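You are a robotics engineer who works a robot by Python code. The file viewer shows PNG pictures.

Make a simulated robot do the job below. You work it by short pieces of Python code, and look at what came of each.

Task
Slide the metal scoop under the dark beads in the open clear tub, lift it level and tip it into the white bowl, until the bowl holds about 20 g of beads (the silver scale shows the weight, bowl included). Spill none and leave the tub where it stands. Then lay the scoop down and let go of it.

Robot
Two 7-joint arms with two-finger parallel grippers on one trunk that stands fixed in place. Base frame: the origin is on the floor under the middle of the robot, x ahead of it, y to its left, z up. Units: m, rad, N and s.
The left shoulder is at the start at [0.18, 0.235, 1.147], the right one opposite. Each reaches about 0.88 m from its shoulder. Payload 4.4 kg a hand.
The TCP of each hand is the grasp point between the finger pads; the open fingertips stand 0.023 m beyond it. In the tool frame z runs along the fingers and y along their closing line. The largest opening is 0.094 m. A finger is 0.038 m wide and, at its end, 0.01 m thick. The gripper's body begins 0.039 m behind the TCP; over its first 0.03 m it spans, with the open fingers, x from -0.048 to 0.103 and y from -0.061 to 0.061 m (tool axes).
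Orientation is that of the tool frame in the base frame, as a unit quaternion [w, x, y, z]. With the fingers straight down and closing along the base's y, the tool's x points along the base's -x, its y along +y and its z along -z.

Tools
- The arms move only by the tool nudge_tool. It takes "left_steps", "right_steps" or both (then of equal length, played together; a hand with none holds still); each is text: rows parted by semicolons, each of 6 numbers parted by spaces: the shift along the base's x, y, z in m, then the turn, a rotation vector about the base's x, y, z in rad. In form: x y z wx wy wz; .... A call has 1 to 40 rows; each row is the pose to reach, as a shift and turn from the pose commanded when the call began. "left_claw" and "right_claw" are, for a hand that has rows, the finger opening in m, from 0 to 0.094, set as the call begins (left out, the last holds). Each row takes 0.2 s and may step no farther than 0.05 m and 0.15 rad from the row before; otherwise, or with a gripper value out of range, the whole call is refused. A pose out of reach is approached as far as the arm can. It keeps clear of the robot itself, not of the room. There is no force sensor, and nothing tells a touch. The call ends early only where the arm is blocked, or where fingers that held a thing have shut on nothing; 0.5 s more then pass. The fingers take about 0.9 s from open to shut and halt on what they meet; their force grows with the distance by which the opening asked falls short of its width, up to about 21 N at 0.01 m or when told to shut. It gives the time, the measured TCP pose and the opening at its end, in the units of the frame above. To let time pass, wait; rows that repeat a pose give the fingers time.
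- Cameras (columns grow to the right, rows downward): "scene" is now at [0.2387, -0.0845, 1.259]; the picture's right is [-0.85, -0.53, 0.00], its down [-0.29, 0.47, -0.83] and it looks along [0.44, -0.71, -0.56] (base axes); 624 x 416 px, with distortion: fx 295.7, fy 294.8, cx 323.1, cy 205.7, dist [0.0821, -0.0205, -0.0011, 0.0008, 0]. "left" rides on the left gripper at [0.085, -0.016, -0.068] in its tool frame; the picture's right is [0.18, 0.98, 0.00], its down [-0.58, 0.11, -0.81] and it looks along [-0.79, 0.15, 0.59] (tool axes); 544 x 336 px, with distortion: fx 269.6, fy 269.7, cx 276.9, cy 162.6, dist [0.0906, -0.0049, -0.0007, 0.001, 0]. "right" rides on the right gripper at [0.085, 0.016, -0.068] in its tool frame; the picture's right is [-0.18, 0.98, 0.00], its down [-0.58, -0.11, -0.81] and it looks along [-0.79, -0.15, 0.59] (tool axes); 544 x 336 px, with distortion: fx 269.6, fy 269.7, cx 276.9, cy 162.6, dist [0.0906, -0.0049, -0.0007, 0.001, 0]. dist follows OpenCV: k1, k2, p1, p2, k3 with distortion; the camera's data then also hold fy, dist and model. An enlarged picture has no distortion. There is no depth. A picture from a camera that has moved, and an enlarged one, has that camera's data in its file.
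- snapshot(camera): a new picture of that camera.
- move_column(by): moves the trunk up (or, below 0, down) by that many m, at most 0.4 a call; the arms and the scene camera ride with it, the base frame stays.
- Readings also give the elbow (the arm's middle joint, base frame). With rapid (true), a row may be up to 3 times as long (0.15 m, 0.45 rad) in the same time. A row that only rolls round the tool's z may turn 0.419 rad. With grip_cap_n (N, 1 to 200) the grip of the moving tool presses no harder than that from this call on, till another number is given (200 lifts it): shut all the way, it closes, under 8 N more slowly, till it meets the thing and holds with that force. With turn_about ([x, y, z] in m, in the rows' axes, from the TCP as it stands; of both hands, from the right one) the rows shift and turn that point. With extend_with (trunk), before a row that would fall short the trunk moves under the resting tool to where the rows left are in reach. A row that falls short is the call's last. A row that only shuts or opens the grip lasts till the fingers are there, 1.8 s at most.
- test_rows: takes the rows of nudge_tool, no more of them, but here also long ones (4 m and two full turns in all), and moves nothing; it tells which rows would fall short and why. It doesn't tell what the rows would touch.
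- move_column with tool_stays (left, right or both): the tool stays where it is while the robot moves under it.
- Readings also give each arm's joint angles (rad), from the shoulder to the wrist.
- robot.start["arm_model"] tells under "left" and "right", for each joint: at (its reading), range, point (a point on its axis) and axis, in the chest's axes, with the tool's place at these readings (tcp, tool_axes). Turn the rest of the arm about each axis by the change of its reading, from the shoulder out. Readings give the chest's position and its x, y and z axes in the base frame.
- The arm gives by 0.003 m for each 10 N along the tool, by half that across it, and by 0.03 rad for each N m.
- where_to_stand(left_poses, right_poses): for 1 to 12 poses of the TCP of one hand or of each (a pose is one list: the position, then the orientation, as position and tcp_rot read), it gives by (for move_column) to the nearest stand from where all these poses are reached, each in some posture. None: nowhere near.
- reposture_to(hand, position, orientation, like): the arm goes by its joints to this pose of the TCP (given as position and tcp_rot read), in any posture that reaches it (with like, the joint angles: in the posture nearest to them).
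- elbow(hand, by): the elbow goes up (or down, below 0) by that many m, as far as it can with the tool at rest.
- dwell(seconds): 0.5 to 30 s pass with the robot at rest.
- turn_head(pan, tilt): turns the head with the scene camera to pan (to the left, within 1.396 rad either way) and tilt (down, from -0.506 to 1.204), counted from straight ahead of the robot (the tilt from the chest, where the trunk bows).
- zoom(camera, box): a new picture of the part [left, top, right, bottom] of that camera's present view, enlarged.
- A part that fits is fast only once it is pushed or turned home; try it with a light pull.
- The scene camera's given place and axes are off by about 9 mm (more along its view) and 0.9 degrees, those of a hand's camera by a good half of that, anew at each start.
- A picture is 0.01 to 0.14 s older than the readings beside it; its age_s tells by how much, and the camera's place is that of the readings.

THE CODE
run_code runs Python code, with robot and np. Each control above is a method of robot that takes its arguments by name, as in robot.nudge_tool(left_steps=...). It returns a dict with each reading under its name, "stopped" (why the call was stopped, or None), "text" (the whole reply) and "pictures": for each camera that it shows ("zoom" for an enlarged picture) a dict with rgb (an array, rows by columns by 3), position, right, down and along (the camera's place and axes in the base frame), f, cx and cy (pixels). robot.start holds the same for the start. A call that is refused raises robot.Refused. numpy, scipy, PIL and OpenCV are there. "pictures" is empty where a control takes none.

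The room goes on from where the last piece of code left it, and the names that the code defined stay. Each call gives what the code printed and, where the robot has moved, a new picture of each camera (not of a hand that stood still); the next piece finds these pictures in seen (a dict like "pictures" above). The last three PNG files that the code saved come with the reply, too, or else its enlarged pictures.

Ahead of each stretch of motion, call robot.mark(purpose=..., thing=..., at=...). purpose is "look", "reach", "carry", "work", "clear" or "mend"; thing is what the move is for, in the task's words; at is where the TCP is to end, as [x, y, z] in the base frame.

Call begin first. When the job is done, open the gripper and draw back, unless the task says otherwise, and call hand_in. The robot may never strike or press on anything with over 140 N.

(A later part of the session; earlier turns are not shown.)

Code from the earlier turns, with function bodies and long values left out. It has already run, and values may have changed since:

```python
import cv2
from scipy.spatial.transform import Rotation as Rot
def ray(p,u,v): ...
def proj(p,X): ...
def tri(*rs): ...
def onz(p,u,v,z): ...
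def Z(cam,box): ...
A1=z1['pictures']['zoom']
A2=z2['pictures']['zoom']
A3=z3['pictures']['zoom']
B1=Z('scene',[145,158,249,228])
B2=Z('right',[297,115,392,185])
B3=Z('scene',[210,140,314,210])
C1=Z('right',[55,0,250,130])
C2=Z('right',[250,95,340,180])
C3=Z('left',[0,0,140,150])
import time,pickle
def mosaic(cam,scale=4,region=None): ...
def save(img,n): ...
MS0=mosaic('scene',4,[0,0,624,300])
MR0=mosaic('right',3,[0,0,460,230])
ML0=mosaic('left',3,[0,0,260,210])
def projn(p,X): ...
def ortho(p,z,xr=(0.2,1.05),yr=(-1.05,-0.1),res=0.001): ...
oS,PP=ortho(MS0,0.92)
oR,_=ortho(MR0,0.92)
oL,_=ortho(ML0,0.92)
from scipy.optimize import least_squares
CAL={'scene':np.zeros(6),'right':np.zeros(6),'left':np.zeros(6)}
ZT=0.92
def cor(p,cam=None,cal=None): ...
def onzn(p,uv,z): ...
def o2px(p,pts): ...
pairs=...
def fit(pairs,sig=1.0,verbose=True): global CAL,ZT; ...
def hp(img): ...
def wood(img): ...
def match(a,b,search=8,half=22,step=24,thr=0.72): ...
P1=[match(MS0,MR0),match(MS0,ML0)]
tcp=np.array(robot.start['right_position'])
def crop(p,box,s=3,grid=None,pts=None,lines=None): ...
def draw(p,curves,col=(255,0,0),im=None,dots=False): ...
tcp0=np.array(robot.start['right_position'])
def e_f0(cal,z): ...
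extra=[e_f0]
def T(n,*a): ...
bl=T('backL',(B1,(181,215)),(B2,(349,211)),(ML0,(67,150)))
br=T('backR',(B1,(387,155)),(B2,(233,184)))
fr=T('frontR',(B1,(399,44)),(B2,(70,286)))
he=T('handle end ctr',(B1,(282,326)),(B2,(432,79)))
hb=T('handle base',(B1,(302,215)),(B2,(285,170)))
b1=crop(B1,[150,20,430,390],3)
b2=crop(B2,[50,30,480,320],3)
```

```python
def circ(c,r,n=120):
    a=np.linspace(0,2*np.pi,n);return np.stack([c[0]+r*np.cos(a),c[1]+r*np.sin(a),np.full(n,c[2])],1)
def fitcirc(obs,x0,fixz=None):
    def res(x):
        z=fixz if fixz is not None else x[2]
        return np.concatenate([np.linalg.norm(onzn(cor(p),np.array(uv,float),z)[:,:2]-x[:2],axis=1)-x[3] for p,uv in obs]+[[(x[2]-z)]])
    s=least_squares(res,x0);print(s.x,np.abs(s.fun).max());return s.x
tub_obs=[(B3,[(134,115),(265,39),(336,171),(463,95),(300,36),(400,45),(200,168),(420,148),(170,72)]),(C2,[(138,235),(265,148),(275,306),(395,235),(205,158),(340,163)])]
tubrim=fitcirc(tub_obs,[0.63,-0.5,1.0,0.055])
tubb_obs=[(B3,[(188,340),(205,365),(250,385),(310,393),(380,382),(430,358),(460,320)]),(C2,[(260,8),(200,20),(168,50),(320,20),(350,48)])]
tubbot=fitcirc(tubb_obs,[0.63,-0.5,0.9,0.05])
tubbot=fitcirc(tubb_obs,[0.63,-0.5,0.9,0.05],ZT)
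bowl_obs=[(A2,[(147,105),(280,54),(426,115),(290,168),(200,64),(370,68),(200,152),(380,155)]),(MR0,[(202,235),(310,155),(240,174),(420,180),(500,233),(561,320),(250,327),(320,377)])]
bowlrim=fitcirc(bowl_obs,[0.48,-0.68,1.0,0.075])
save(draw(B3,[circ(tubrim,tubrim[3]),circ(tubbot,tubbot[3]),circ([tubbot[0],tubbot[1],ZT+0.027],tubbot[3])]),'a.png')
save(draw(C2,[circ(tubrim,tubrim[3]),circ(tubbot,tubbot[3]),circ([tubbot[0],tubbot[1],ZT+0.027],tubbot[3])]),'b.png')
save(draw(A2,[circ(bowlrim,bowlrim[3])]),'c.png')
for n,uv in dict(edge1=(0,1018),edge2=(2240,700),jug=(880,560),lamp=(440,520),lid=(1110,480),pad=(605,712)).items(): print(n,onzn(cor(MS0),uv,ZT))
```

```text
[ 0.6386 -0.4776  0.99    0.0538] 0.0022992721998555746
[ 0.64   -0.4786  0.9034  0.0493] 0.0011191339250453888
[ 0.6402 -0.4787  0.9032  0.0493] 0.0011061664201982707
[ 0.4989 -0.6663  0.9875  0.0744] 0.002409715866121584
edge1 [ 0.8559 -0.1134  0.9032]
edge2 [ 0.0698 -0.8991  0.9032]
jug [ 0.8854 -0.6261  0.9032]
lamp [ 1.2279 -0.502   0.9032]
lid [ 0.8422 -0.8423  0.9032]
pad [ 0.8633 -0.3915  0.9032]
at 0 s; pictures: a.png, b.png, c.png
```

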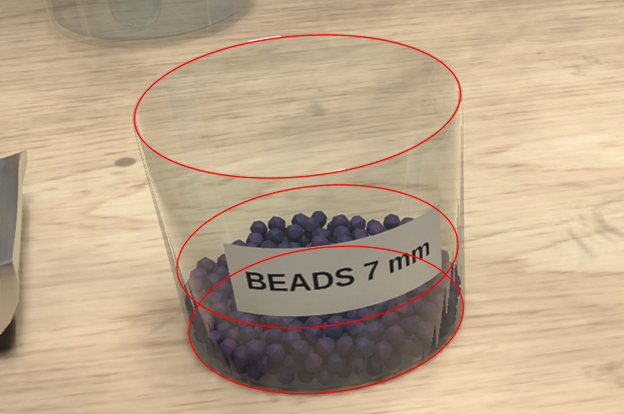

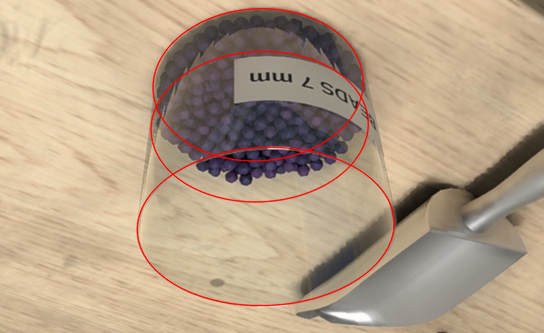

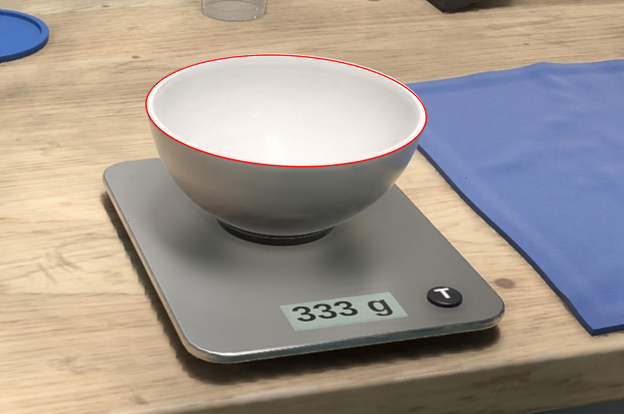

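```python
def unit(v): v=np.array(v,float);return v/np.linalg.norm(v)
hax=unit(he-hb);print('handle axis',hax,np.degrees(np.arctan2(-hax[1],-hax[0])))
def raydist(p,uv,o,a):
    c,d=ray(cor(p),*uv);n=unit(np.cross(d,a))
    ts=np.linalg.lstsq(np.stack([a,-d],1),c-o,rcond=None)[0]
    return ts[0],(c-o)@n
for uv in [(660,378),(735,342),(800,296),(880,230),(950,172),(1020,122),(1090,82),(1140,66), (735,470),(800,420),(880,380),(960,340),(1050,295),(1130,245),(1195,205),(1218,170)]:
    print(uv,np.round(raydist(b2,uv,hb,hax),4))
print('end',raydist(b2,(1205,95),hb,hax))
for uv in [(372,590),(368,660),(330,740),(295,830),(277,930),(538,590),(518,680),(519,780),(515,870),(503,945)]:
    print(uv,np.round(raydist(b1,uv,hb,hax),4))
def q2R(q): return Rot.from_quat([q[1],q[2],q[3],q[0]])
def R2q(R): x=R.as_quat();return [x[3],x[0],x[1],x[2]]
Rdown=q2R([0,0,1,0])
def Rscoop(head,pitch,roll=0): return Rot.from_euler('ZYX',[head,pitch,roll],degrees=True)
def Rtool(head,tp,roll=0): return Rot.from_euler('Z',head,degrees=True)*Rot.from_euler('X',roll,degrees=True)*Rot.from_euler('Y',tp-90,degrees=True)*Rdown
cmd=[np.array(robot.start['right_position']),q2R(robot.start['right_tcp_rot'])]
def rows(poses):
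    return '; '.join(' '.join('%.5f'%v for v in np.r_[p-cmd[0],(R*cmd[1].inv()).as_rotvec()]) for p,R in poses)
g=hb+hax*0.06
tubc=np.array([0.6394,-0.4782]);bowlc=bowlrim[:2]
for al in (45,55):
  for hd in (0,20,45):
    ps=[(g-Rtool(-42,al).apply([0,0,0.1]),Rtool(-42,al)),(g,Rtool(-42,al)),(g+[0,0,0.13],Rtool(-42,al))]
    h=np.array([np.cos(np.radians(hd)),np.sin(np.radians(hd))])
    for c,s,z,pit in [(tubc,-0.02,1.01,70),(tubc,-0.02,0.91,70),(tubc,0.04,0.91,45),(tubc,0.045,1.0,0),(tubc,0.045,1.04,-8),(bowlc,0,1.04,-8),(bowlc,0,0.97,40)]:
        tip=np.r_[c+s*h,z];ps.append((tip-Rscoop(hd,pit).apply([0.175,0,-0.025]),Rtool(hd,al+pit)))
    print(al,hd,robot.test_rows(right_steps=rows(ps))['text'])
```

```text
handle axis [-0.7392  0.6642  0.111 ] -41.93971129442976
(660, 378) [-0.0022 -0.0086]
(735, 342) [ 0.0115 -0.0072]
(800, 296) [ 0.0243 -0.0077]
(880, 230) [ 0.0402 -0.0094]
(950, 172) [ 0.0536 -0.0108]
(1020, 122) [ 0.0658 -0.0113]
(1090, 82) [ 0.0768 -0.0107]
(1140, 66) [ 0.0835 -0.009 ]
(735, 470) [-0.0002  0.0079]
(800, 420) [0.0133 0.0066]
(880, 380) [0.0274 0.0076]
(960, 340) [0.041  0.0086]
(1050, 295) [0.0557 0.0096]
(1130, 245) [0.0689 0.0094]
(1195, 205) [0.0792 0.0093]
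(1218, 170) [0.0843 0.007 ]
end (np.float64(0.08831440630436187), np.float64(-0.001682704675125959))
(372, 590) [0.005  0.0087]
(368, 660) [0.0222 0.0076]
(330, 740) [0.0424 0.0096]
(295, 830) [0.0635 0.011 ]
(277, 930) [0.0844 0.0106]
(538, 590) [-0.0022 -0.0084]
(518, 680) [ 0.0211 -0.0078]
(519, 780) [ 0.0447 -0.0094]
(515, 870) [ 0.0648 -0.0103]
(503, 945) [ 0.0808 -0.0102]
45 0 every row is in reach
45 20 every row is in reach
45 45 every row is in reach
55 0 every row is in reach
55 20 every row is in reach
55 45 every row is in reach
at 0 s; pictures: scene
```

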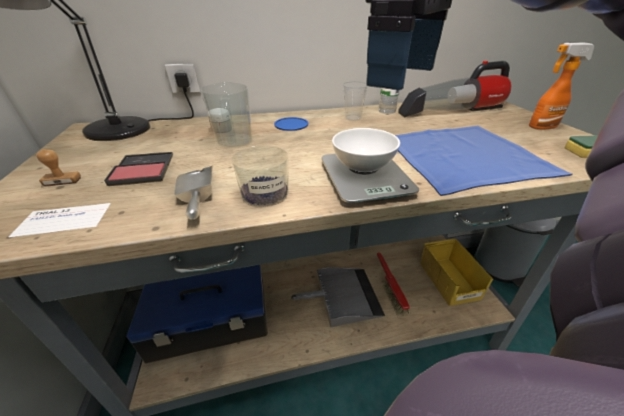

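```python
from scipy.spatial.transform import Slerp, RotationSpline
from scipy.interpolate import CubicSpline, PchipInterpolator
LOG=[];last=robot.start
def ease(n,ramp=0.3):
    t=np.linspace(0,1,2001);v=np.minimum(1,np.minimum(t,1-t)/ramp);v=np.sin(v*np.pi/2)
    s=np.cumsum(v);s=(s-s[0])/(s[-1]-s[0]);return np.interp(np.arange(1,n+1)/n,t,s)
def path(vias,v=0.035,w=0.10,n=None):
    P=np.array([cmd[0]]+[p for p,_ in vias]);Rs=Rot.concatenate([cmd[1]]+[r for _,r in vias])
    d=np.maximum(np.linalg.norm(np.diff(P,axis=0),axis=1)/v,(Rs[1:]*Rs[:-1].inv()).magnitude()/w)
    u=np.r_[0,np.cumsum(d)]
    n=n or max(2,int(np.ceil(u[-1]*1.3)))
    s=np.clip(ease(n)*u[-1],0,u[-1])
    rv=(Rs*Rs[0].inv()).as_rotvec()
    fp=PchipInterpolator(u,P);fr_=PchipInterpolator(u,rv)
    return [(fp(x),Rot.from_rotvec(fr_(x))*Rs[0]) for x in s]
def go(poses,**kw):
    global last
    r=robot.nudge_tool(right_steps=rows(poses),**kw);last=r
    cmd[0],cmd[1]=np.array(poses[-1][0]),poses[-1][1]
    LOG.append(r)
    print('t',r['t'],'stopped',r['stopped'],'pos',r['right_position'],'err',np.array(r['right_position'])-cmd[0],(q2R(r['right_tcp_rot'])*cmd[1].inv()).as_rotvec(),'w',r['right_width'],'q',r['right_joint angles'],'elbow',r['right_elbow'])
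    return r
def tag(p,cam=None):
    if cam: p['cam']=cam
    p['tcp']=np.array(last['right_position']);p['R']=q2R(last['right_tcp_rot']);p['w']=last['right_width'];return p
AL=50
Rg=Rtool(-42,AL)
pre=g-Rg.apply([0,0,0.085])
mid=np.array([0.56,-0.335,1.10])
robot.mark(purpose='reach',thing='metal scoop',at=list(g-Rg.apply([0,0,0.01])))
r=go(path([(mid,Rtool(-24,70))]))
print(r['text'])
MR1=tag(mosaic('right',3,[0,0,544,230]))
MS1=tag(mosaic('scene',4,[100,0,440,260]))
save(MR1['rgb'],'mr1.png');save(MS1['rgb'],'ms1.png')
```

```text
t 2.5 stopped None pos [0.5604, -0.3341, 1.1] err [0.0004 0.0009 0.    ] [ 0.0056  0.0025 -0.0039] w 0.0941 q [-0.799, 2.065, 1.417, 2.164, 1.588, -1.419, 1.381] elbow [0.2744, -0.5694, 1.2688]
t: 2.5
left_position: [0.5503, -0.0206, 1.2207]
left_tcp_rot: [-0.001, 0.0, 1.0, -0.001]
left_width: 0.0941
left_joint angles: [2.073, 0.681, -0.848, 1.763, -1.276, 2.011, -1.494]
left_elbow: [0.5426, 0.2919, 1.2281]
right_position: [0.5604, -0.3341, 1.1]
right_tcp_rot: [0.168, 0.207, 0.963, -0.034]
right_width: 0.0941
right_joint angles: [-0.799, 2.065, 1.417, 2.164, 1.588, -1.419, 1.381]
right_elbow: [0.2744, -0.5694, 1.2688]
right joints allow a turn about the tool's z of: [1.571, -4.363]
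trunk travel left (down, up): [-0.142, 0.247]
chest position: [0.1312, 0.0001, 1.1348]
chest axes: [[0.9204, 0.0, -0.3909], [0.0, 1.0, 0.0], [0.3909, 0.0, 0.9204]]
head pan, tilt: [-1.016, 0.588]
at 2 s; pictures: scene, right, mr1.png, ms1.png
```

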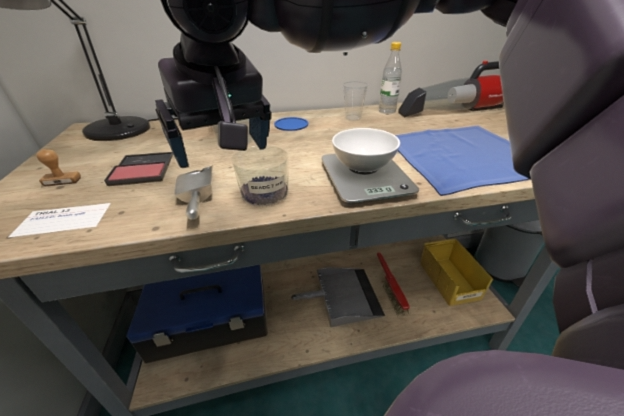

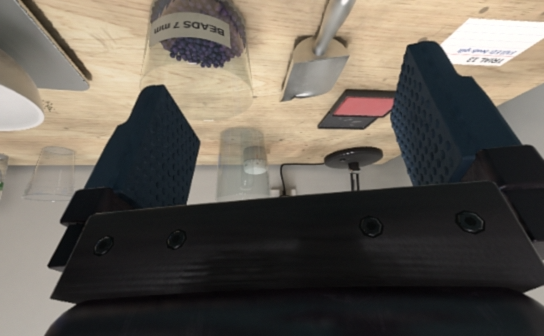

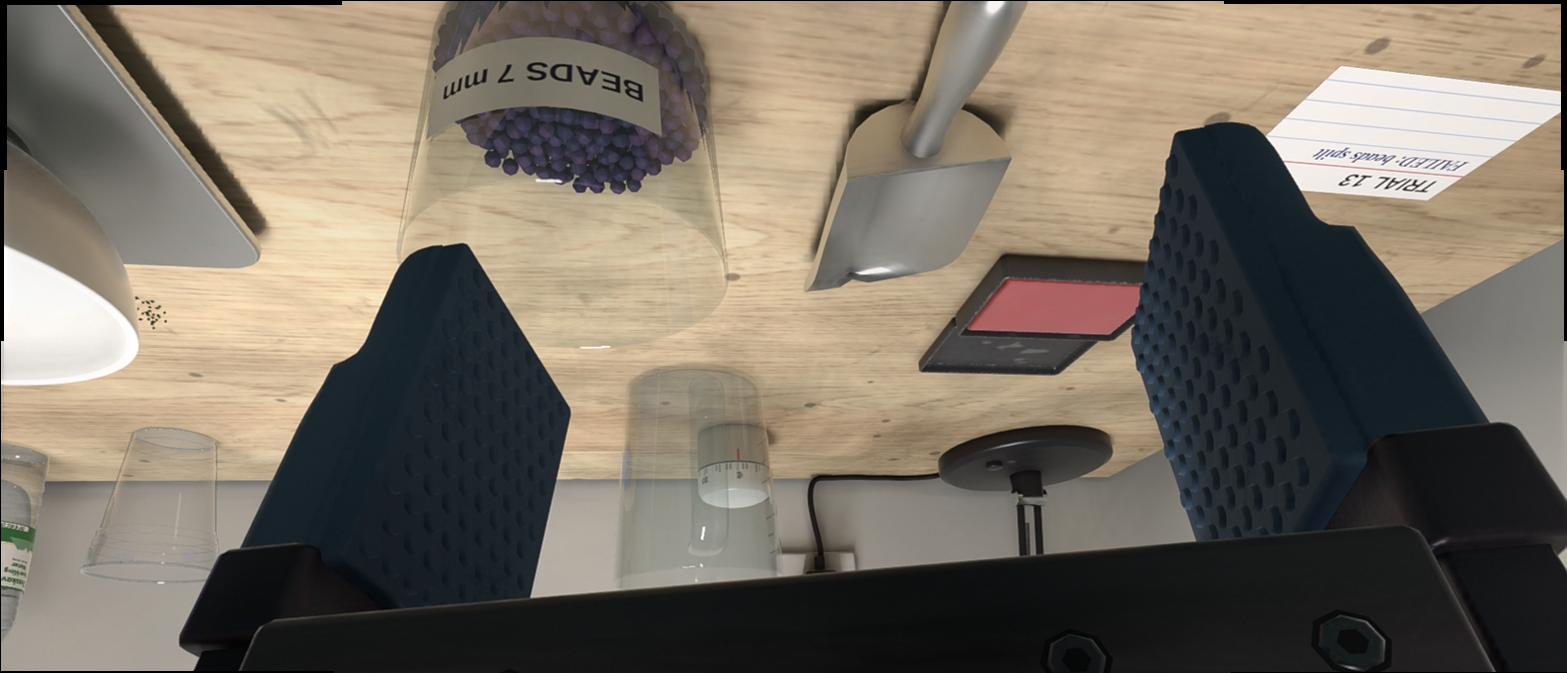

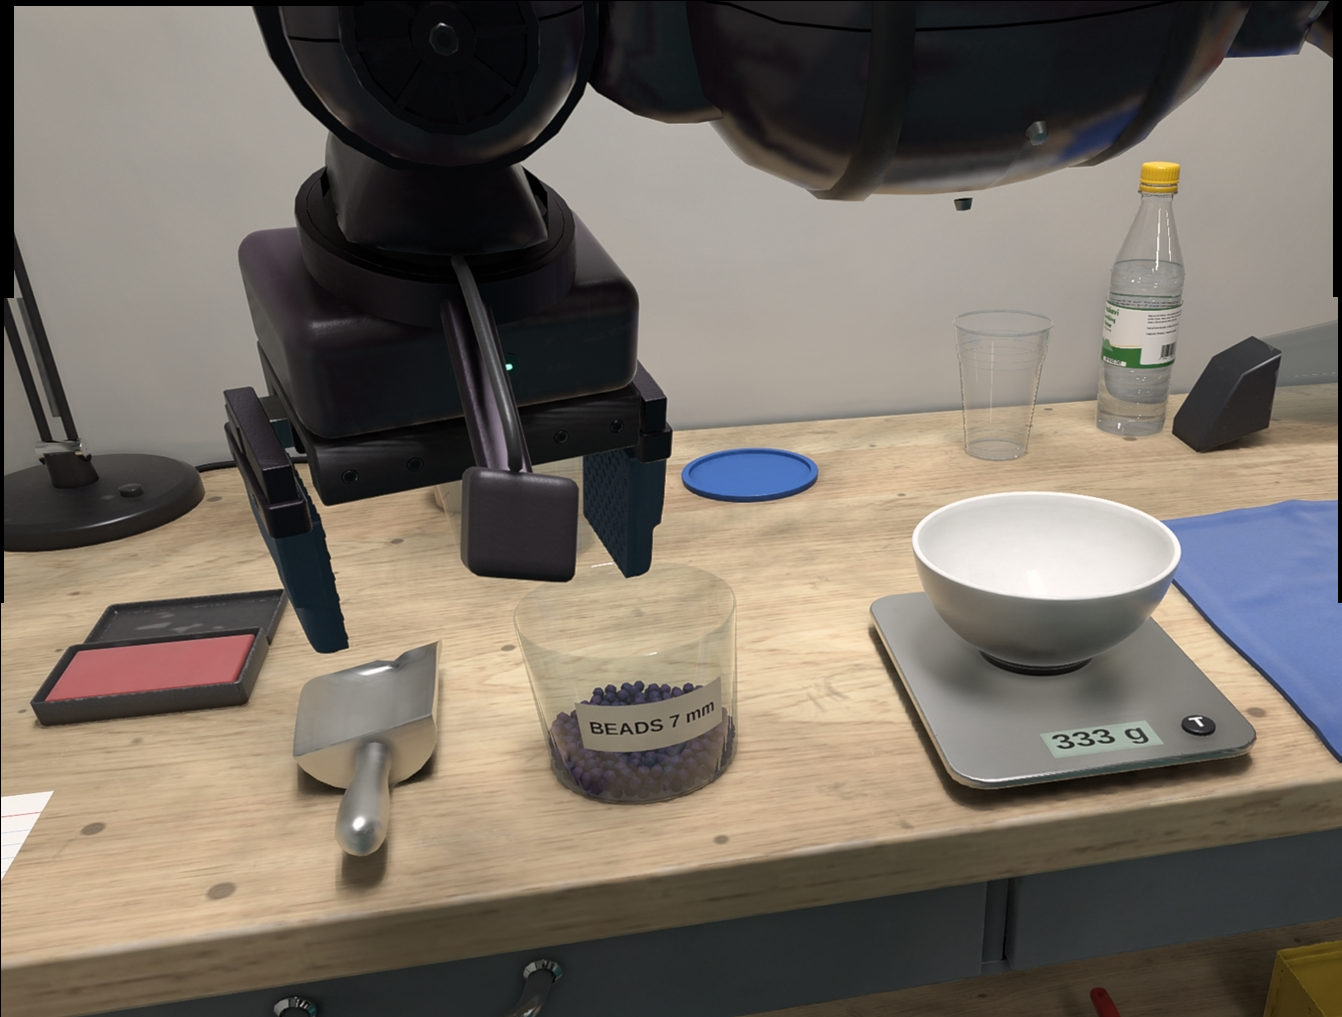

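```python
P1.append(match(MS1,MR1));P1.append(match(MR0,MR1))
fit(P1+pairs,1.0)
D1=tag(Z('right',[268,48,358,104]),'right')
d1=crop(D1,[40,0,520,330],2.5)
save(d1['rgb'],'a.png')
D2=tag(Z('right',[10,80,100,136]),'right');save(D2['rgb'],'b.png')
```

```text
matches 42
matches 36
{'scene': array([-0.008 ,  0.0015,  0.0108, -0.0277, -0.0016,  0.0018]), 'right': array([-0.0019,  0.0034,  0.0024, -0.0055, -0.0022, -0.0044]), 'left': array([ 0.0011,  0.0047, -0.0045, -0.0059, -0.0021, -0.0029])} 0.899840695653432
[0.32, 0.29, 0.8, 0.28, 0.53, 0.29, 0.29, 0.48, 1.53, 0.84, 0.98]
sd [0.0011 0.0011 0.0023 0.0009 0.0013 0.0013 0.0016 0.0008 0.0014 0.0012 0.0014 0.0011 0.0024 0.0025 0.0015 0.0039 0.0029 0.0032 0.001 ]
at 2 s; pictures: a.png, b.png
```

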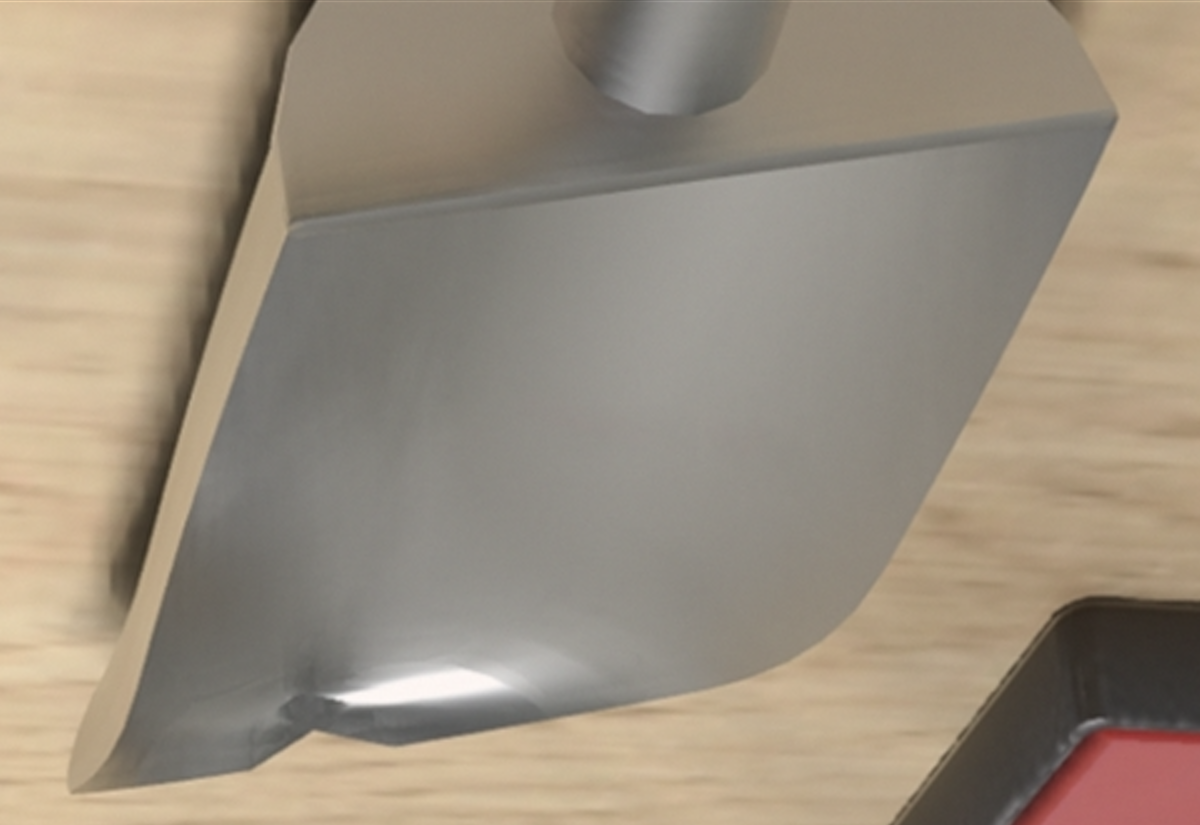

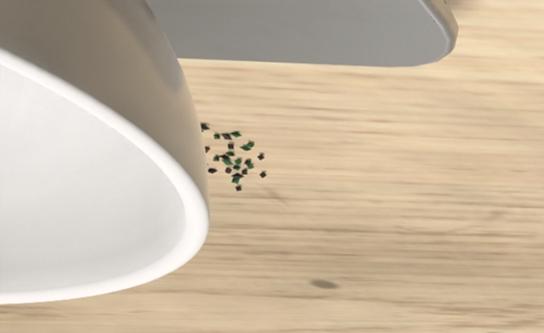

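```python
bl=T('backL',(b1,(91,588)),(b2,(897,543)),(d1,(1118,118)))
br=T('backR',(b1,(710,402)),(b2,(545,462)),(d1,(288,226)))
nt=T('notch',(b1,(540,162)),(b2,(138,773)),(d1,(316,731)))
pl=T('pl',(b1,(465,159)),(b2,(184,800)),(d1,(397,745)))
pr=T('pr',(b1,(590,121)),(b2,(105,785)),(d1,(251,769)))
fr=T('fr',(b1,(748,69)),(b2,(57,768)),(d1,(72,793)))
he=T('handle end ctr',(B1,(282,326)),(B2,(432,78)))
hb=T('handle base',(B1,(302,215)),(B2,(285,170)),(MR1,(924,137)))
O=(bl+br)/2;vv=unit(bl-br)
# side edges: planes through the cameras
def plane(p,a,b):
    o,d1_=ray(cor(p),*a);_,d2=ray(cor(p),*b);return o,unit(np.cross(d1_,d2))
def linedir(*pls):
    N=np.array([n for o,n in pls]);d=np.linalg.svd(N)[2][-1];return d*np.sign(d[0])
eL=linedir(plane(b1,(91,588),(115,350)),plane(b2,(897,543),(640,738)),plane(d1,(1118,118),(900,545)))
eR=linedir(plane(b1,(710,402),(725,200)),plane(b2,(545,462),(250,690)),plane(d1,(288,226),(160,610)))
print(eL,eR,eL@vv,eR@vv)
uu=unit(eL+eR);uu=unit(uu-vv*(uu@vv));ww=np.cross(uu,vv)
RS0=np.stack([uu,vv,ww],1);print(O,Rot.from_matrix(RS0).as_euler('ZYX',degrees=True))
loc=lambda X:(np.array(X)-O)@RS0
for n,X in dict(nt=nt,pl=pl,pr=pr,fr=fr,he=he,hb=hb).items(): print(n,loc(X))
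def onplane(p,uv,o,n):
    c,d=ray(cor(p),*uv);return c+d*((o-c)@n)/(d@n)
print('back wall outline')
for uv in [(91,588),(135,645),(200,690),(275,720),(530,718),(600,685),(660,640),(705,580),(725,520),(727,455),(710,402)]:
    X=onplane(b1,uv,O,uu);print(loc(X),X[2])
```

```text
backL [ 0.7623 -0.3555  0.9266] [0.0002, 0.0003, 0.0003]
backR [ 0.7157 -0.4071  0.9396] [0.0003, 0.0001, 0.0002]
notch [ 0.8346 -0.4722  0.9064] [0.0003, 0.0003, 0.0006]
pl [ 0.8405 -0.4652  0.9085] [0.0003, 0.0001, 0.0003]
pr [ 0.8288 -0.4775  0.9119] [0.0002, 0.0002, 0.0004]
fr [ 0.8    -0.483   0.9255] [0.0005, 0.0005, 0.0003]
handle end ctr [ 0.6769 -0.3302  0.9295] [0.0003, 0.0003]
handle base [ 0.7359 -0.3822  0.9204] [0.0008, 0.0005, 0.001]
[ 0.7749 -0.6321  0.0042] [ 0.7244 -0.6891  0.0215] 0.04775577720024582 -0.030265884821316414
[ 0.739  -0.3813  0.9331] [-41.8779  -0.8293 -10.5618]
nt [ 0.1315  0.0015 -0.0288]
pl [ 0.1312  0.0101 -0.0251]
pr [ 0.1307 -0.0072 -0.0249]
fr [ 0.1132 -0.0327 -0.0155]
he [-0.0804 -0.0028 -0.003 ]
hb [-0.0019 -0.0004 -0.0129]
back wall outline
[0.     0.0352 0.0001] 0.9267652824217008
[ 0.      0.0343 -0.0085] 0.9184750125625796
[-0.      0.0307 -0.0166] 0.9112147940040407
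[ 0.      0.0251 -0.0233] 0.9056504417012852
[ 0.     -0.0005 -0.0332] 0.9005973677654948
[ 0.     -0.0094 -0.0317] 0.9036721459965471
[ 0.     -0.018  -0.0283] 0.9086020763060553
[ 0.     -0.0258 -0.0224] 0.9158546809109825
[ 0.     -0.031  -0.0155] 0.9235330449970545
[ 0.     -0.0345 -0.0074] 0.9321221548461296
[ 0.     -0.0355 -0.0002] 0.9393734486249641
at 2 s; pictures: none, as the robot has not moved
```

```python
def dens(pts,n=400):
    pts=np.array(pts,float);s=np.r_[0,np.cumsum(np.linalg.norm(np.diff(pts,axis=0),axis=1))]
    return PchipInterpolator(s,pts)(np.linspace(0,s[-1],n))
def recon(p,pts,others):
    out=[]
    for uv in pts:
        o,d=ray(cor(p),*uv);zs=np.linspace(0.895,0.95,551);X=o+d*((zs-o[2])/d[2])[:,None]
        e=0
        for q,c in others:
            u=projn(cor(q),X);e=e+np.min(np.linalg.norm(u[:,None]-dens(c)[None],axis=2),1)**2
        i=e.argmin();ok=zs[e<e[i]+16]
        print(uv,loc(X[i]),round(float(np.sqrt(e[i])),1),round(ok.max()-ok.min(),4));out.append(loc(X[i]))
    return np.array(out)
Lb1=[(91,588),(102,470),(115,350),(125,300),(140,268),(175,243),(230,225),(300,208),(380,185),(465,159)]
Lb2=[(897,543),(640,738),(580,780),(510,803),(430,812),(340,812),(260,806),(184,800)]
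Ld1=[(1118,118),(1010,335),(900,545),(855,612),(800,655),(730,682),(650,700),(520,722),(397,745)]
EL=recon(d1,Ld1,[(b1,Lb1),(b2,Lb2)])
Rb1=[(710,402),(720,300),(725,200),(728,120),(735,82),(748,69),(670,95),(590,121)]
Rb2=[(545,462),(400,570),(250,690),(195,728),(138,752),(90,760),(57,768),(80,781),(105,785)]
Rd1=[(288,226),(220,420),(160,610),(135,700),(110,755),(72,793),(160,783),(251,769)]
ER=recon(d1,Rd1,[(b1,Rb1),(b2,Rb2)])
```

```text
(1118, 118) [-0.0001  0.0356  0.0002] 6.0 0.0015
(1010, 335) [0.0282 0.0369 0.0005] 5.0 0.0025
(900, 545) [ 0.0615  0.0385 -0.    ] 4.6 0.0026
(855, 612) [ 0.073   0.0379 -0.0001] 3.9 0.0043
(800, 655) [ 0.092   0.0405 -0.0068] 3.6 0.0134
(730, 682) [ 0.1031  0.0374 -0.011 ] 2.9 0.0081
(650, 700) [ 0.1151  0.0336 -0.0169] 3.2 0.0075
(520, 722) [ 0.126   0.0231 -0.0226] 2.0 0.0067
(397, 745) [ 0.1319  0.0107 -0.0254] 1.7 0.0041
(288, 226) [ 0.0001 -0.0352  0.    ] 3.7 0.0016
(220, 420) [ 0.0252 -0.0362 -0.0001] 3.5 0.0024
(160, 610) [ 0.0529 -0.0369  0.0003] 1.8 0.0023
(135, 700) [ 0.0688 -0.0366 -0.0002] 4.2 0.0025
(110, 755) [ 0.0812 -0.0368 -0.0017] 3.8 0.0038
(72, 793) [ 0.1123 -0.0327 -0.0152] 2.9 0.0046
(160, 783) [ 0.1256 -0.0191 -0.0219] 2.0 0.003
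(251, 769) [ 0.131  -0.0068 -0.0248] 6.1 0.0018
at 2 s; pictures: none, as the robot has not moved
```

```python
hs=np.array([-0.003,0.012,0.025,0.041,0.055,0.066,0.077,0.084]);hr0=np.array([.0085,.007,.0077,.009,.0102,.0104,.0102,.0085])
hobs=[(b2,[(735,342),(800,296),(880,230),(950,172),(1020,122),(1090,82),(800,420),(880,380),(960,340),(1050,295),(1130,245)]),
(b1,[(368,660),(330,740),(295,830),(518,680),(519,780),(515,870)]),(MR1,[(948,2),(934,55),(917,100),(1027,2),(995,58),(960,110)]),(ML0,[(58,5),(36,45),(16,72)])]
def hres(x):
    o=O+RS0@[0,x[0],x[1]];a=unit(RS0@[-1,x[2],x[3]]);r=[]
    for p,uvs in hobs:
        for uv in uvs:
            t,d=raydist(p,uv,o,a);r.append(abs(d)-np.interp(t,hs,hr0)*x[4])
    return np.array(r)
s=least_squares(hres,[0,-0.013,0,0.12,1]);print(s.x,np.abs(s.fun).max())
hb=O+RS0@[0,s.x[0],s.x[1]];hax=unit(RS0@[-1,s.x[2],s.x[3]]);HD0=np.degrees(np.arctan2(-hax[1],-hax[0]))
g=hb+hax*0.060;Rg=Rtool(HD0,AL);G=g+np.array([0,0,0.0075])
print(hb,hax,HD0,g,G,'lowest finger',min((G+Rg.apply([0.019,0,0.023]))[2],9))
pre=G-Rg.apply([0,0,0.06])+[0,0,0.005]
robot.mark(purpose='reach',thing='metal scoop',at=list(G))
r=go(path([(pre,Rg)]),right_claw=0.05)
MR2=tag(mosaic('right',3,[0,0,544,230]))
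MS2=tag(mosaic('scene',4,[60,60,340,280]))
save(draw(MR2,[[hb,hb+hax*0.088],[g]]),'mr2.png');save(MS2['rgb'],'ms2.png')
```

```text
[-0.0002 -0.0136 -0.0036  0.1013  1.0387] 0.0010480714049860684
[ 0.7373 -0.3835  0.9198] [-0.7318  0.6762  0.0853] -42.737501803503136 [ 0.6934 -0.3429  0.9249] [ 0.6934 -0.3429  0.9324] lowest finger 0.9025835470261541
t 4.3 stopped None pos [0.665, -0.3159, 0.983] err [-0.0001  0.0008 -0.0004] [0.0021 0.0029 0.0013] w 0.0496 q [-0.899, 2.452, 1.119, 1.969, 1.077, -1.302, 2.016] elbow [0.3939, -0.4887, 1.2632]
at 5 s; pictures: scene, right, mr2.png, ms2.png
```

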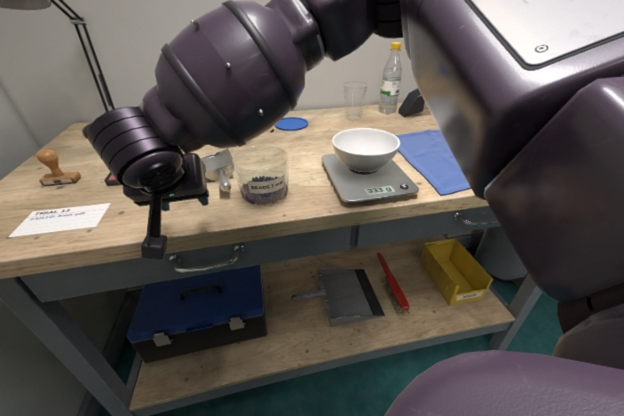

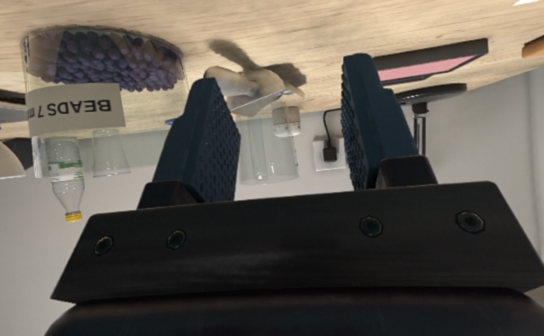

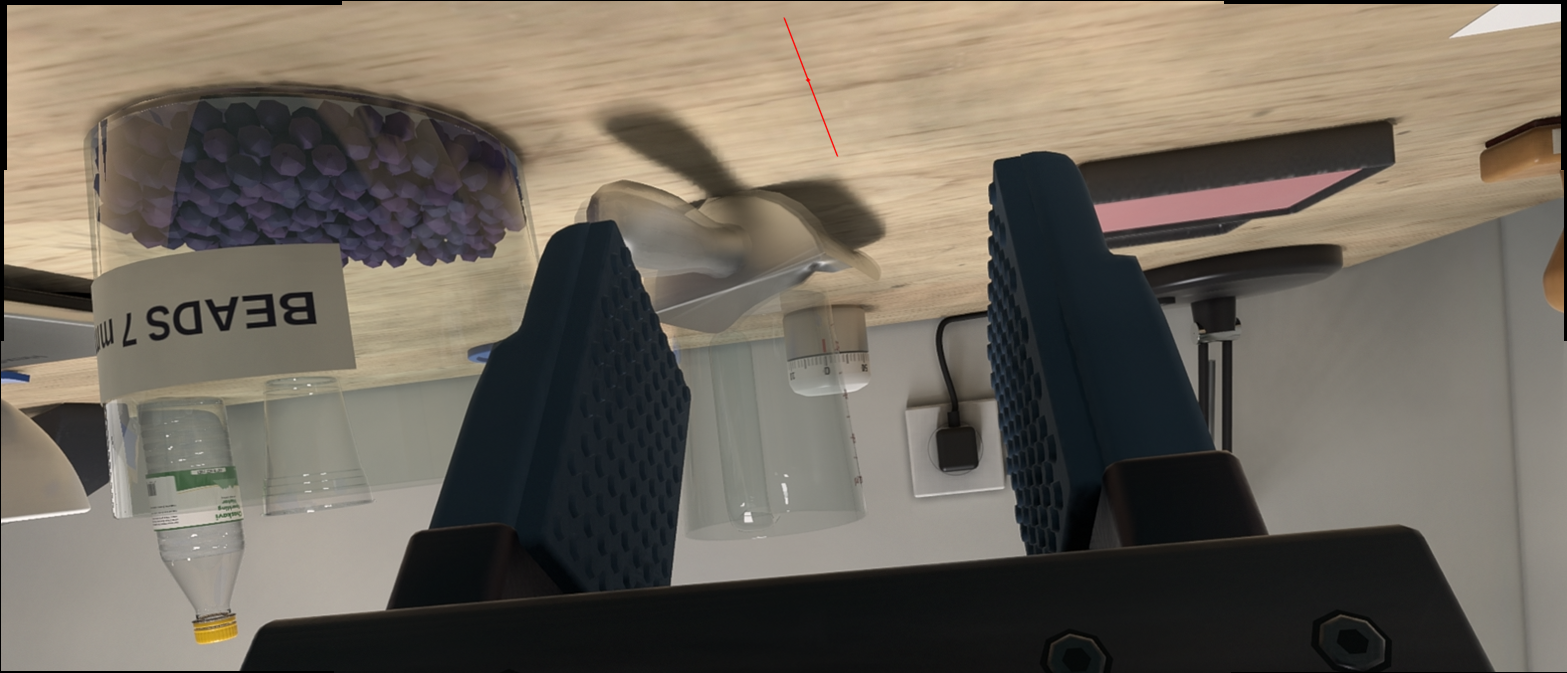

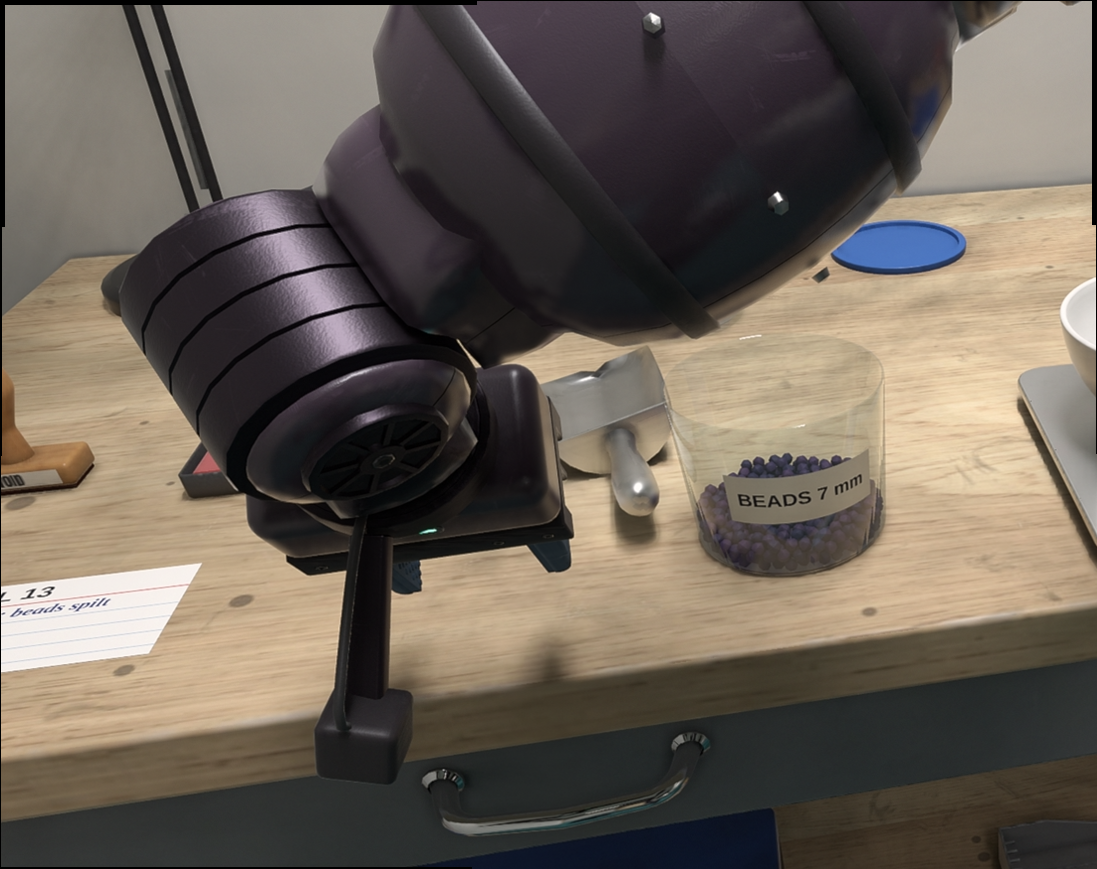

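```python
E1=tag(Z('scene',[175,135,279,205]),'scene')
F1=tag(Z('right',[195,50,315,125]),'right')
time.sleep(2.0)
E2=tag(Z('scene',[175,135,279,205]),'scene')
F2=tag(Z('right',[195,50,315,125]),'right')
save(np.hstack([E1['rgb'],E2['rgb']]),'a.png');save(np.hstack([F1['rgb'],F2['rgb']]),'b.png')
print(np.abs(F1['rgb'].astype(float)-F2['rgb']).max())
```

```text
13.0
at 5 s; pictures: a.png, b.png
```

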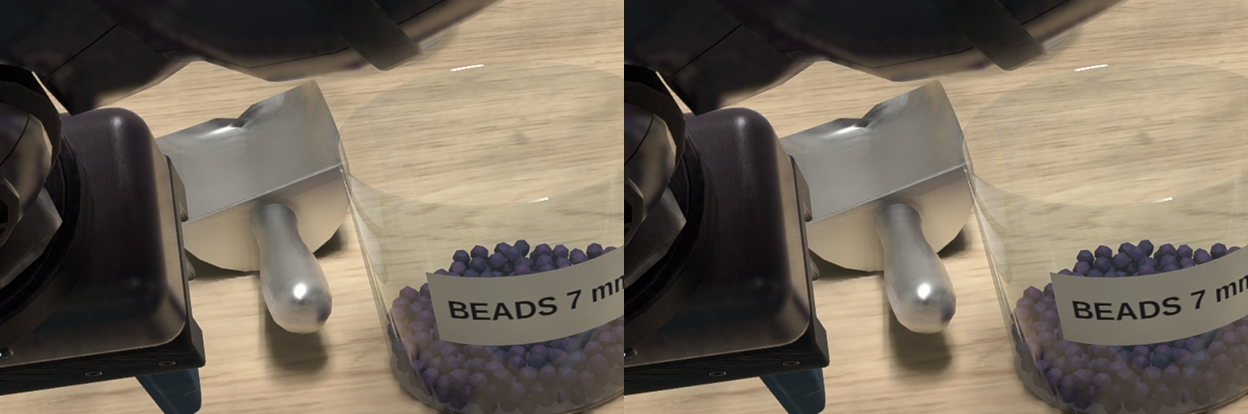

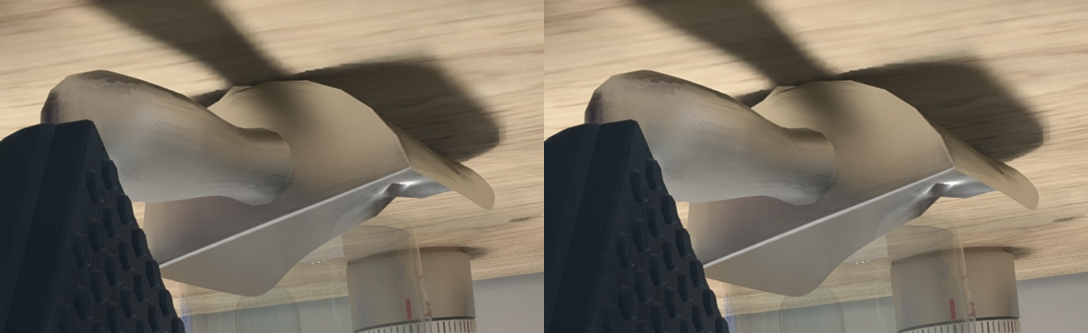

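```python
SP=dict(BL=[0,.0353,0],BR=[0,-.0353,0],nt=[.1315,0,-.0288],pl=[.131,.0087,-.025],pr=[.131,-.0087,-.025])
EDGE=np.array([[0,.0353,0],[.027,.0365,0],[.057,.0375,0],[.072,.0377,0],[.082,.038,-.002],[.092,.038,-.006],[.103,.0362,-.011],[.114,.033,-.0162],[.1258,.0211,-.0222],[.131,.0087,-.025],[.1315,0,-.0288]])
RIM=np.vstack([EDGE,(EDGE*[1,-1,1])[::-1][1:],EDGE[:1]])
aa=np.linspace(0,np.pi,13);BACK=np.stack([0*aa,.0353*np.cos(aa),-.033*np.sin(aa)],1)
HB=np.array([0,0,-.0133]);HA=unit([-1,0,.105]);hr=hr0*1.035
def scurves(p,R):
    cs=[RIM,BACK,np.array([HB,HB+HA*.088])]
    n=np.cross(HA,[0,1,0]);a=np.linspace(0,2*np.pi,25)
    for t,r_ in zip(hs[[0,3,5,7]],hr[[0,3,5,7]]): cs.append(HB+HA*max(t,0)+r_*(np.outer(np.cos(a),[0,1,0])+np.outer(np.sin(a),n)))
    return [p+R.apply(c) for c in cs]
def polyd(uv,C):
    A=C[:-1];B=C[1:];d=B-A;t=np.clip(((uv-A)*d).sum(1)/np.maximum((d*d).sum(1),1e-9),0,1)
    return np.linalg.norm(A+t[:,None]*d-uv,axis=1).min()
def fitscoop(p0,R0,pts,hsil,rimpts=()):
    def res(x):
        p=p0+x[:3];R=Rot.from_rotvec(x[3:])*R0;r=[]
        for im,n,uv in pts:
            c=cor(im);X=p+R.apply(SP[n]);r+=list((projn(c,X)-uv)*((X-c['position'])@c['along'])/c['f'])
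        for im,uvs in hsil:
            for uv in uvs:
                t,d=raydist(im,uv,p+R.apply(HB),R.apply(HA));r.append(abs(d)-np.interp(t,hs,hr))
        for im,uvs in rimpts:
            c=cor(im);C=projn(c,p+R.apply(RIM));k=((p+R.apply([.07,0,0])-c['position'])@c['along'])/c['f']
            for uv in uvs: r.append(polyd(np.array(uv,float),C)*k)
        return np.array(r)
    s=least_squares(res,np.zeros(6),x_scale=[.01]*3+[.1]*3);p=p0+s.x[:3];R=Rot.from_rotvec(s.x[3:])*R0
    print(p,R.as_euler('ZYX',degrees=True),np.round(s.fun*1000,1));return p,R
X=T('hb',(E2,(274,222)),(F2,(258,165)))
pts=[(E2,'BR',(343,164)),(E2,'nt',(243,122)),(E2,'pl',(217,118)),(E2,'pr',(256,105)),(F2,'BL',(411,168)),(F2,'nt',(392,197))]
sp,sR=fitscoop(X+[0,0,.013],Rscoop(-28,0,-12),pts,[(E2,[(260,260),(270,300),(310,250),(326,281)]),(F2,[(140,81),(185,99),(225,121),(150,201),(205,197)])],[(F2,[(190,283),(250,295),(300,262),(340,234)]),(E2,[(330,122),(315,81),(285,91)])])
save(np.hstack([draw(E2,scurves(sp,sR))[:333],draw(F2,scurves(sp,sR))]),'a.png')
tubrim=fitcirc(tub_obs,[0.63,-0.5,1.0,0.055]);tubbot=fitcirc(tubb_obs,[0.63,-0.5,0.9,0.05],ZT);bowlrim=fitcirc(bowl_obs,[0.48,-0.68,1.0,0.075])
save(draw(MR2,[circ(tubrim,tubrim[3]),circ(tubbot,tubbot[3])]),'b.png')
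save(draw(MS2,[circ(tubrim,tubrim[3]),circ(tubbot,tubbot[3])]),'c.png')
g=sp+sR.apply(HB+HA*0.06);print('g',g,'dist to tub',np.linalg.norm(g[:2]-tubrim[:2]), sR.inv().apply(np.r_[tubrim[:2],g[2]]-g))
```

```text
hb [ 0.7638 -0.4737  0.9204] [0.0003, 0.0003]
[ 0.7634 -0.4695  0.9344] [-33.6724  -0.4893 -11.8325] [ 1.8 -1.3 -1.5 -1.2  0.2  0.7 -0.4  0.1  0.4 -0.7  0.5 -1.   0.2 -1.4  0.6  0.1 -0.5 -0.2 -0.1 -0.   0.   0.7  1.3  0.8  0.5  1.6  0.6  0.7]
[ 0.6428 -0.4811  0.9877  0.0545] 0.0022694774283793726
[ 0.6447 -0.4822  0.8998  0.0499] 0.0011311061135994838
[ 0.5008 -0.6707  0.9854  0.075 ] 0.0023126967024718476
g [ 0.713  -0.4376  0.927 ] dist to tub 0.08256722606569576 [-0.0343 -0.0736 -0.0151]
at 5 s; pictures: a.png, b.png, c.png
```

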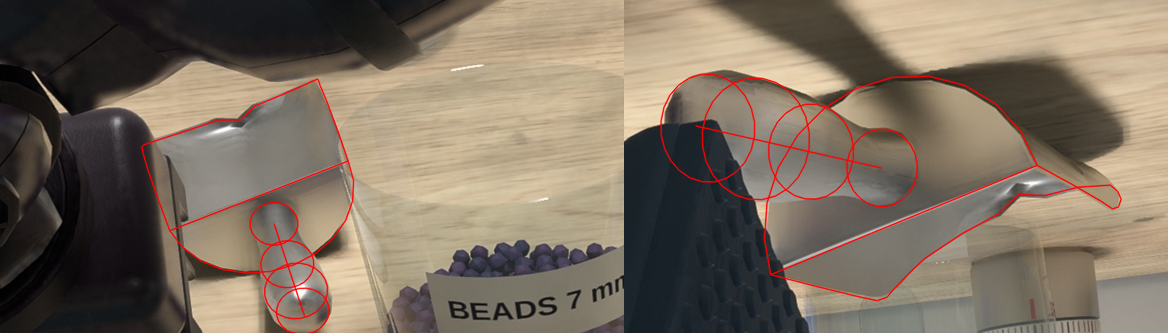

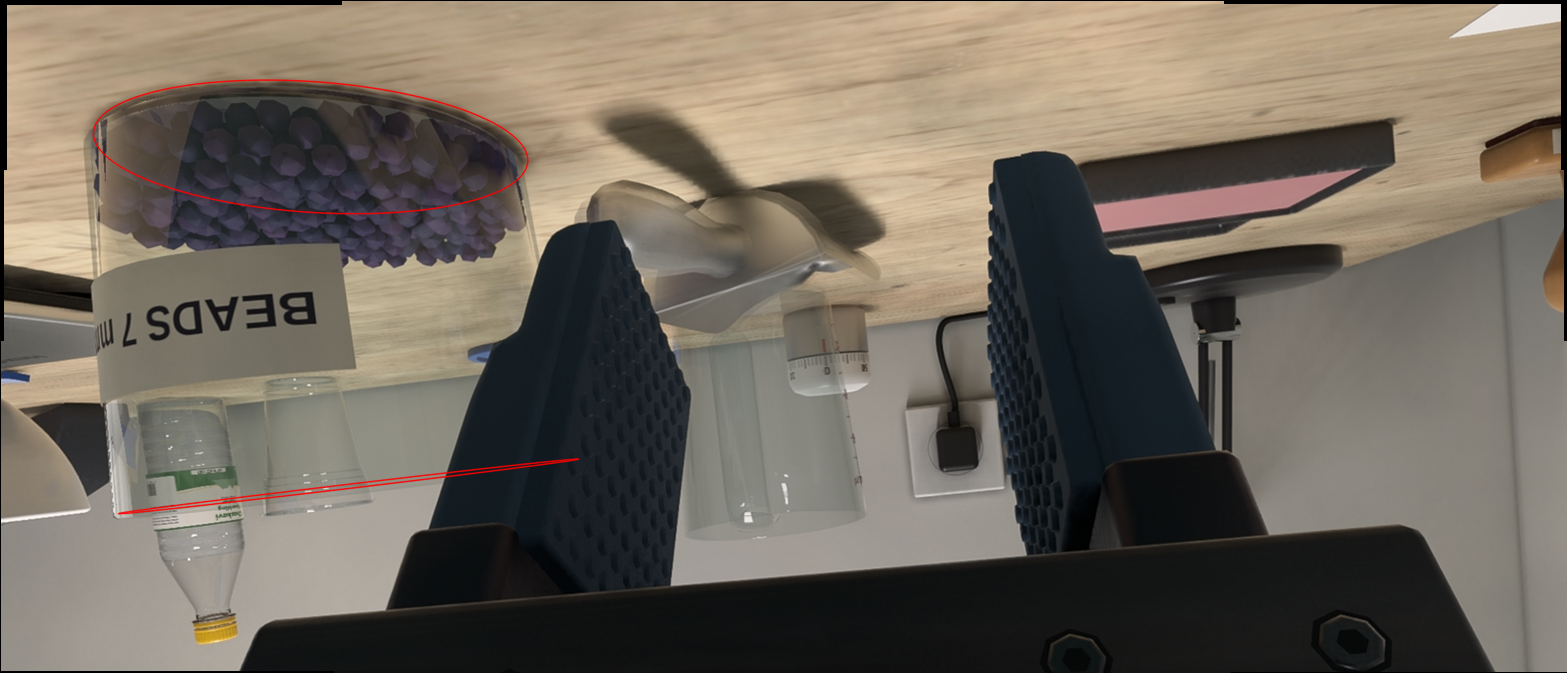

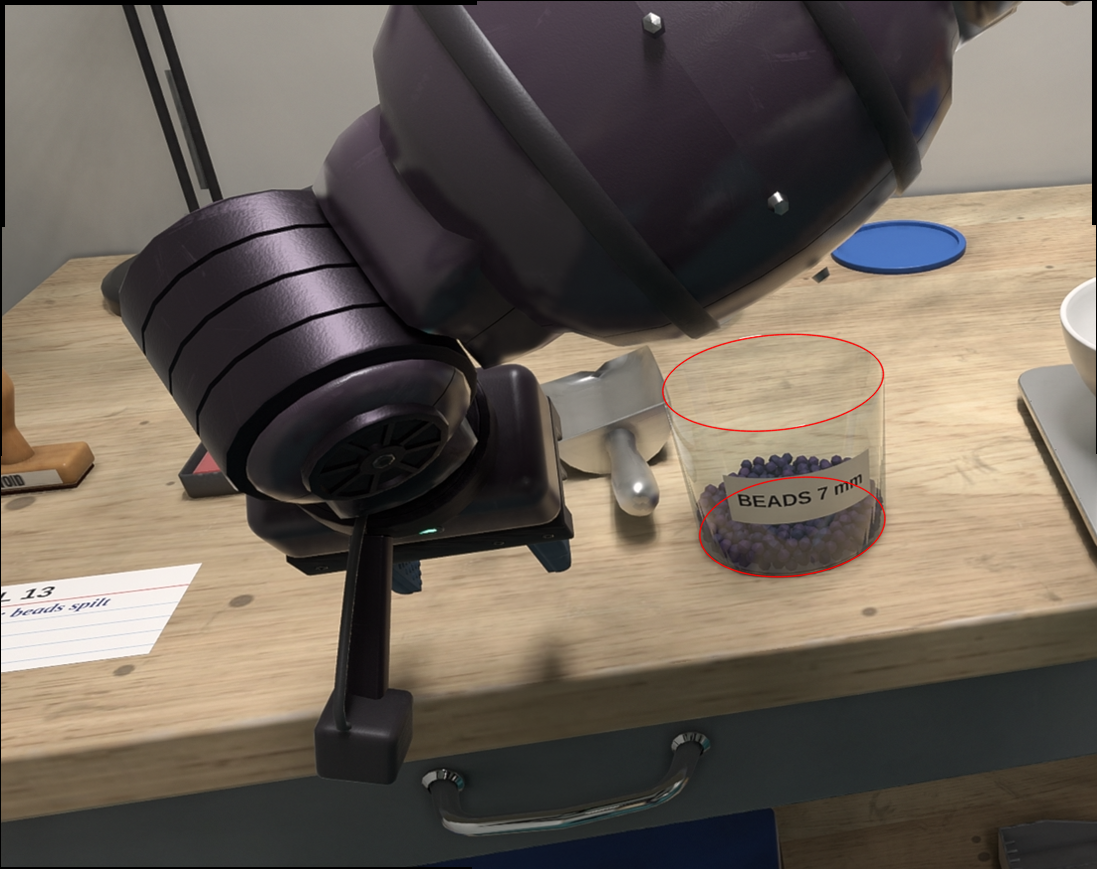

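```python
def intool(p):
    c=cor(p);q=dict(p);Ri=p['R'].inv()
    q.update(position=Ri.apply(c['position']-p['tcp']),right=Ri.apply(c['right']),down=Ri.apply(c['down']),along=Ri.apply(c['along']));return q
def TT(n,*a):
    X,e=tri(*[ray(intool(p),*uv) for p,uv in a]);print(n,X,e);return X
MS0['tcp']=tcp0;MS0['R']=q2R(robot.start['right_tcp_rot'])
TT('screwL',(MS1,(349,476)),(MR1,(1352,641)))
TT('screwL2',(MS1,(415,464)),(MR1,(1076,660)))
TT('rail corner L',(MS1,(328,503)),(MR1,(1418,528)))
TT('rail corner R',(MS1,(636,442)),(MR1,(262,624)))
TT('body near L bottom',(MS1,(310,436)),(MS2,(285,556)))
TT('body near R bottom',(MS1,(634,382)),(MS2,(558,518)))
TT('cam box',(MS1,(470,574)),(MS2,(320,776)))
TT('cam box2',(MS1,(572,580)),(MS2,(393,781)))
def boxc(b):
    (x0,x1),(y0,y1),(z0,z1)=b;cs=[]
    for z in (z0,z1): cs.append([[x0,y0,z],[x1,y0,z],[x1,y1,z],[x0,y1,z],[x0,y0,z]])
    for x in (x0,x1):
        for y in (y0,y1): cs.append([[x,y,z0],[x,y,z1]])
    return [np.array(c,float) for c in cs]
def hboxes(w):
    h=w/2
    return [((-.019,.019),(h,h+.01),(0,.023)),((-.019,.019),(-h-.01,-h),(0,.023)),
    ((-.019,.019),(h,h+.014),(-.06,0)),((-.019,.019),(-h-.014,-h),(-.06,0)),
    ((-.034,.034),(-.046,.046),(-.052,-.039)),((-.036,.036),(-.048,.048),(-.08,-.052)),((.072,.103),(0,.032),(-.088,-.058))]
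def hcurves(p): return [p['tcp']+p['R'].apply(c) for b in hboxes(p.get('w',.094)) for c in boxc(b)]
save(draw(MS1,hcurves(MS1))[:700,150:800],'a.png');save(draw(MS2,hcurves(MS2))[150:,100:700],'b.png')
save(draw(MS0,hcurves(MS0))[:400,1250:1850],'c.png')
```

```text
screwL [ 0.0251  0.0411 -0.0475] [0.0002, 0.0002]
screwL2 [ 0.0252  0.0231 -0.0475] [0.0001, 0.0001]
rail corner L [ 0.0257  0.048  -0.04  ] [0.0005, 0.0005]
rail corner R [ 0.0255 -0.0451 -0.0398] [0.0006, 0.0006]
body near L bottom [ 0.0228  0.0479 -0.0603] [0.0006, 0.0006]
body near R bottom [ 0.0231 -0.0448 -0.0602] [0.0002, 0.0002]
cam box [ 0.1062  0.0351 -0.0787] [0.0006, 0.0006]
cam box2 [ 0.1121  0.0139 -0.0756] [0.0001, 0.0001]
at 5 s; pictures: a.png, b.png, c.png
```

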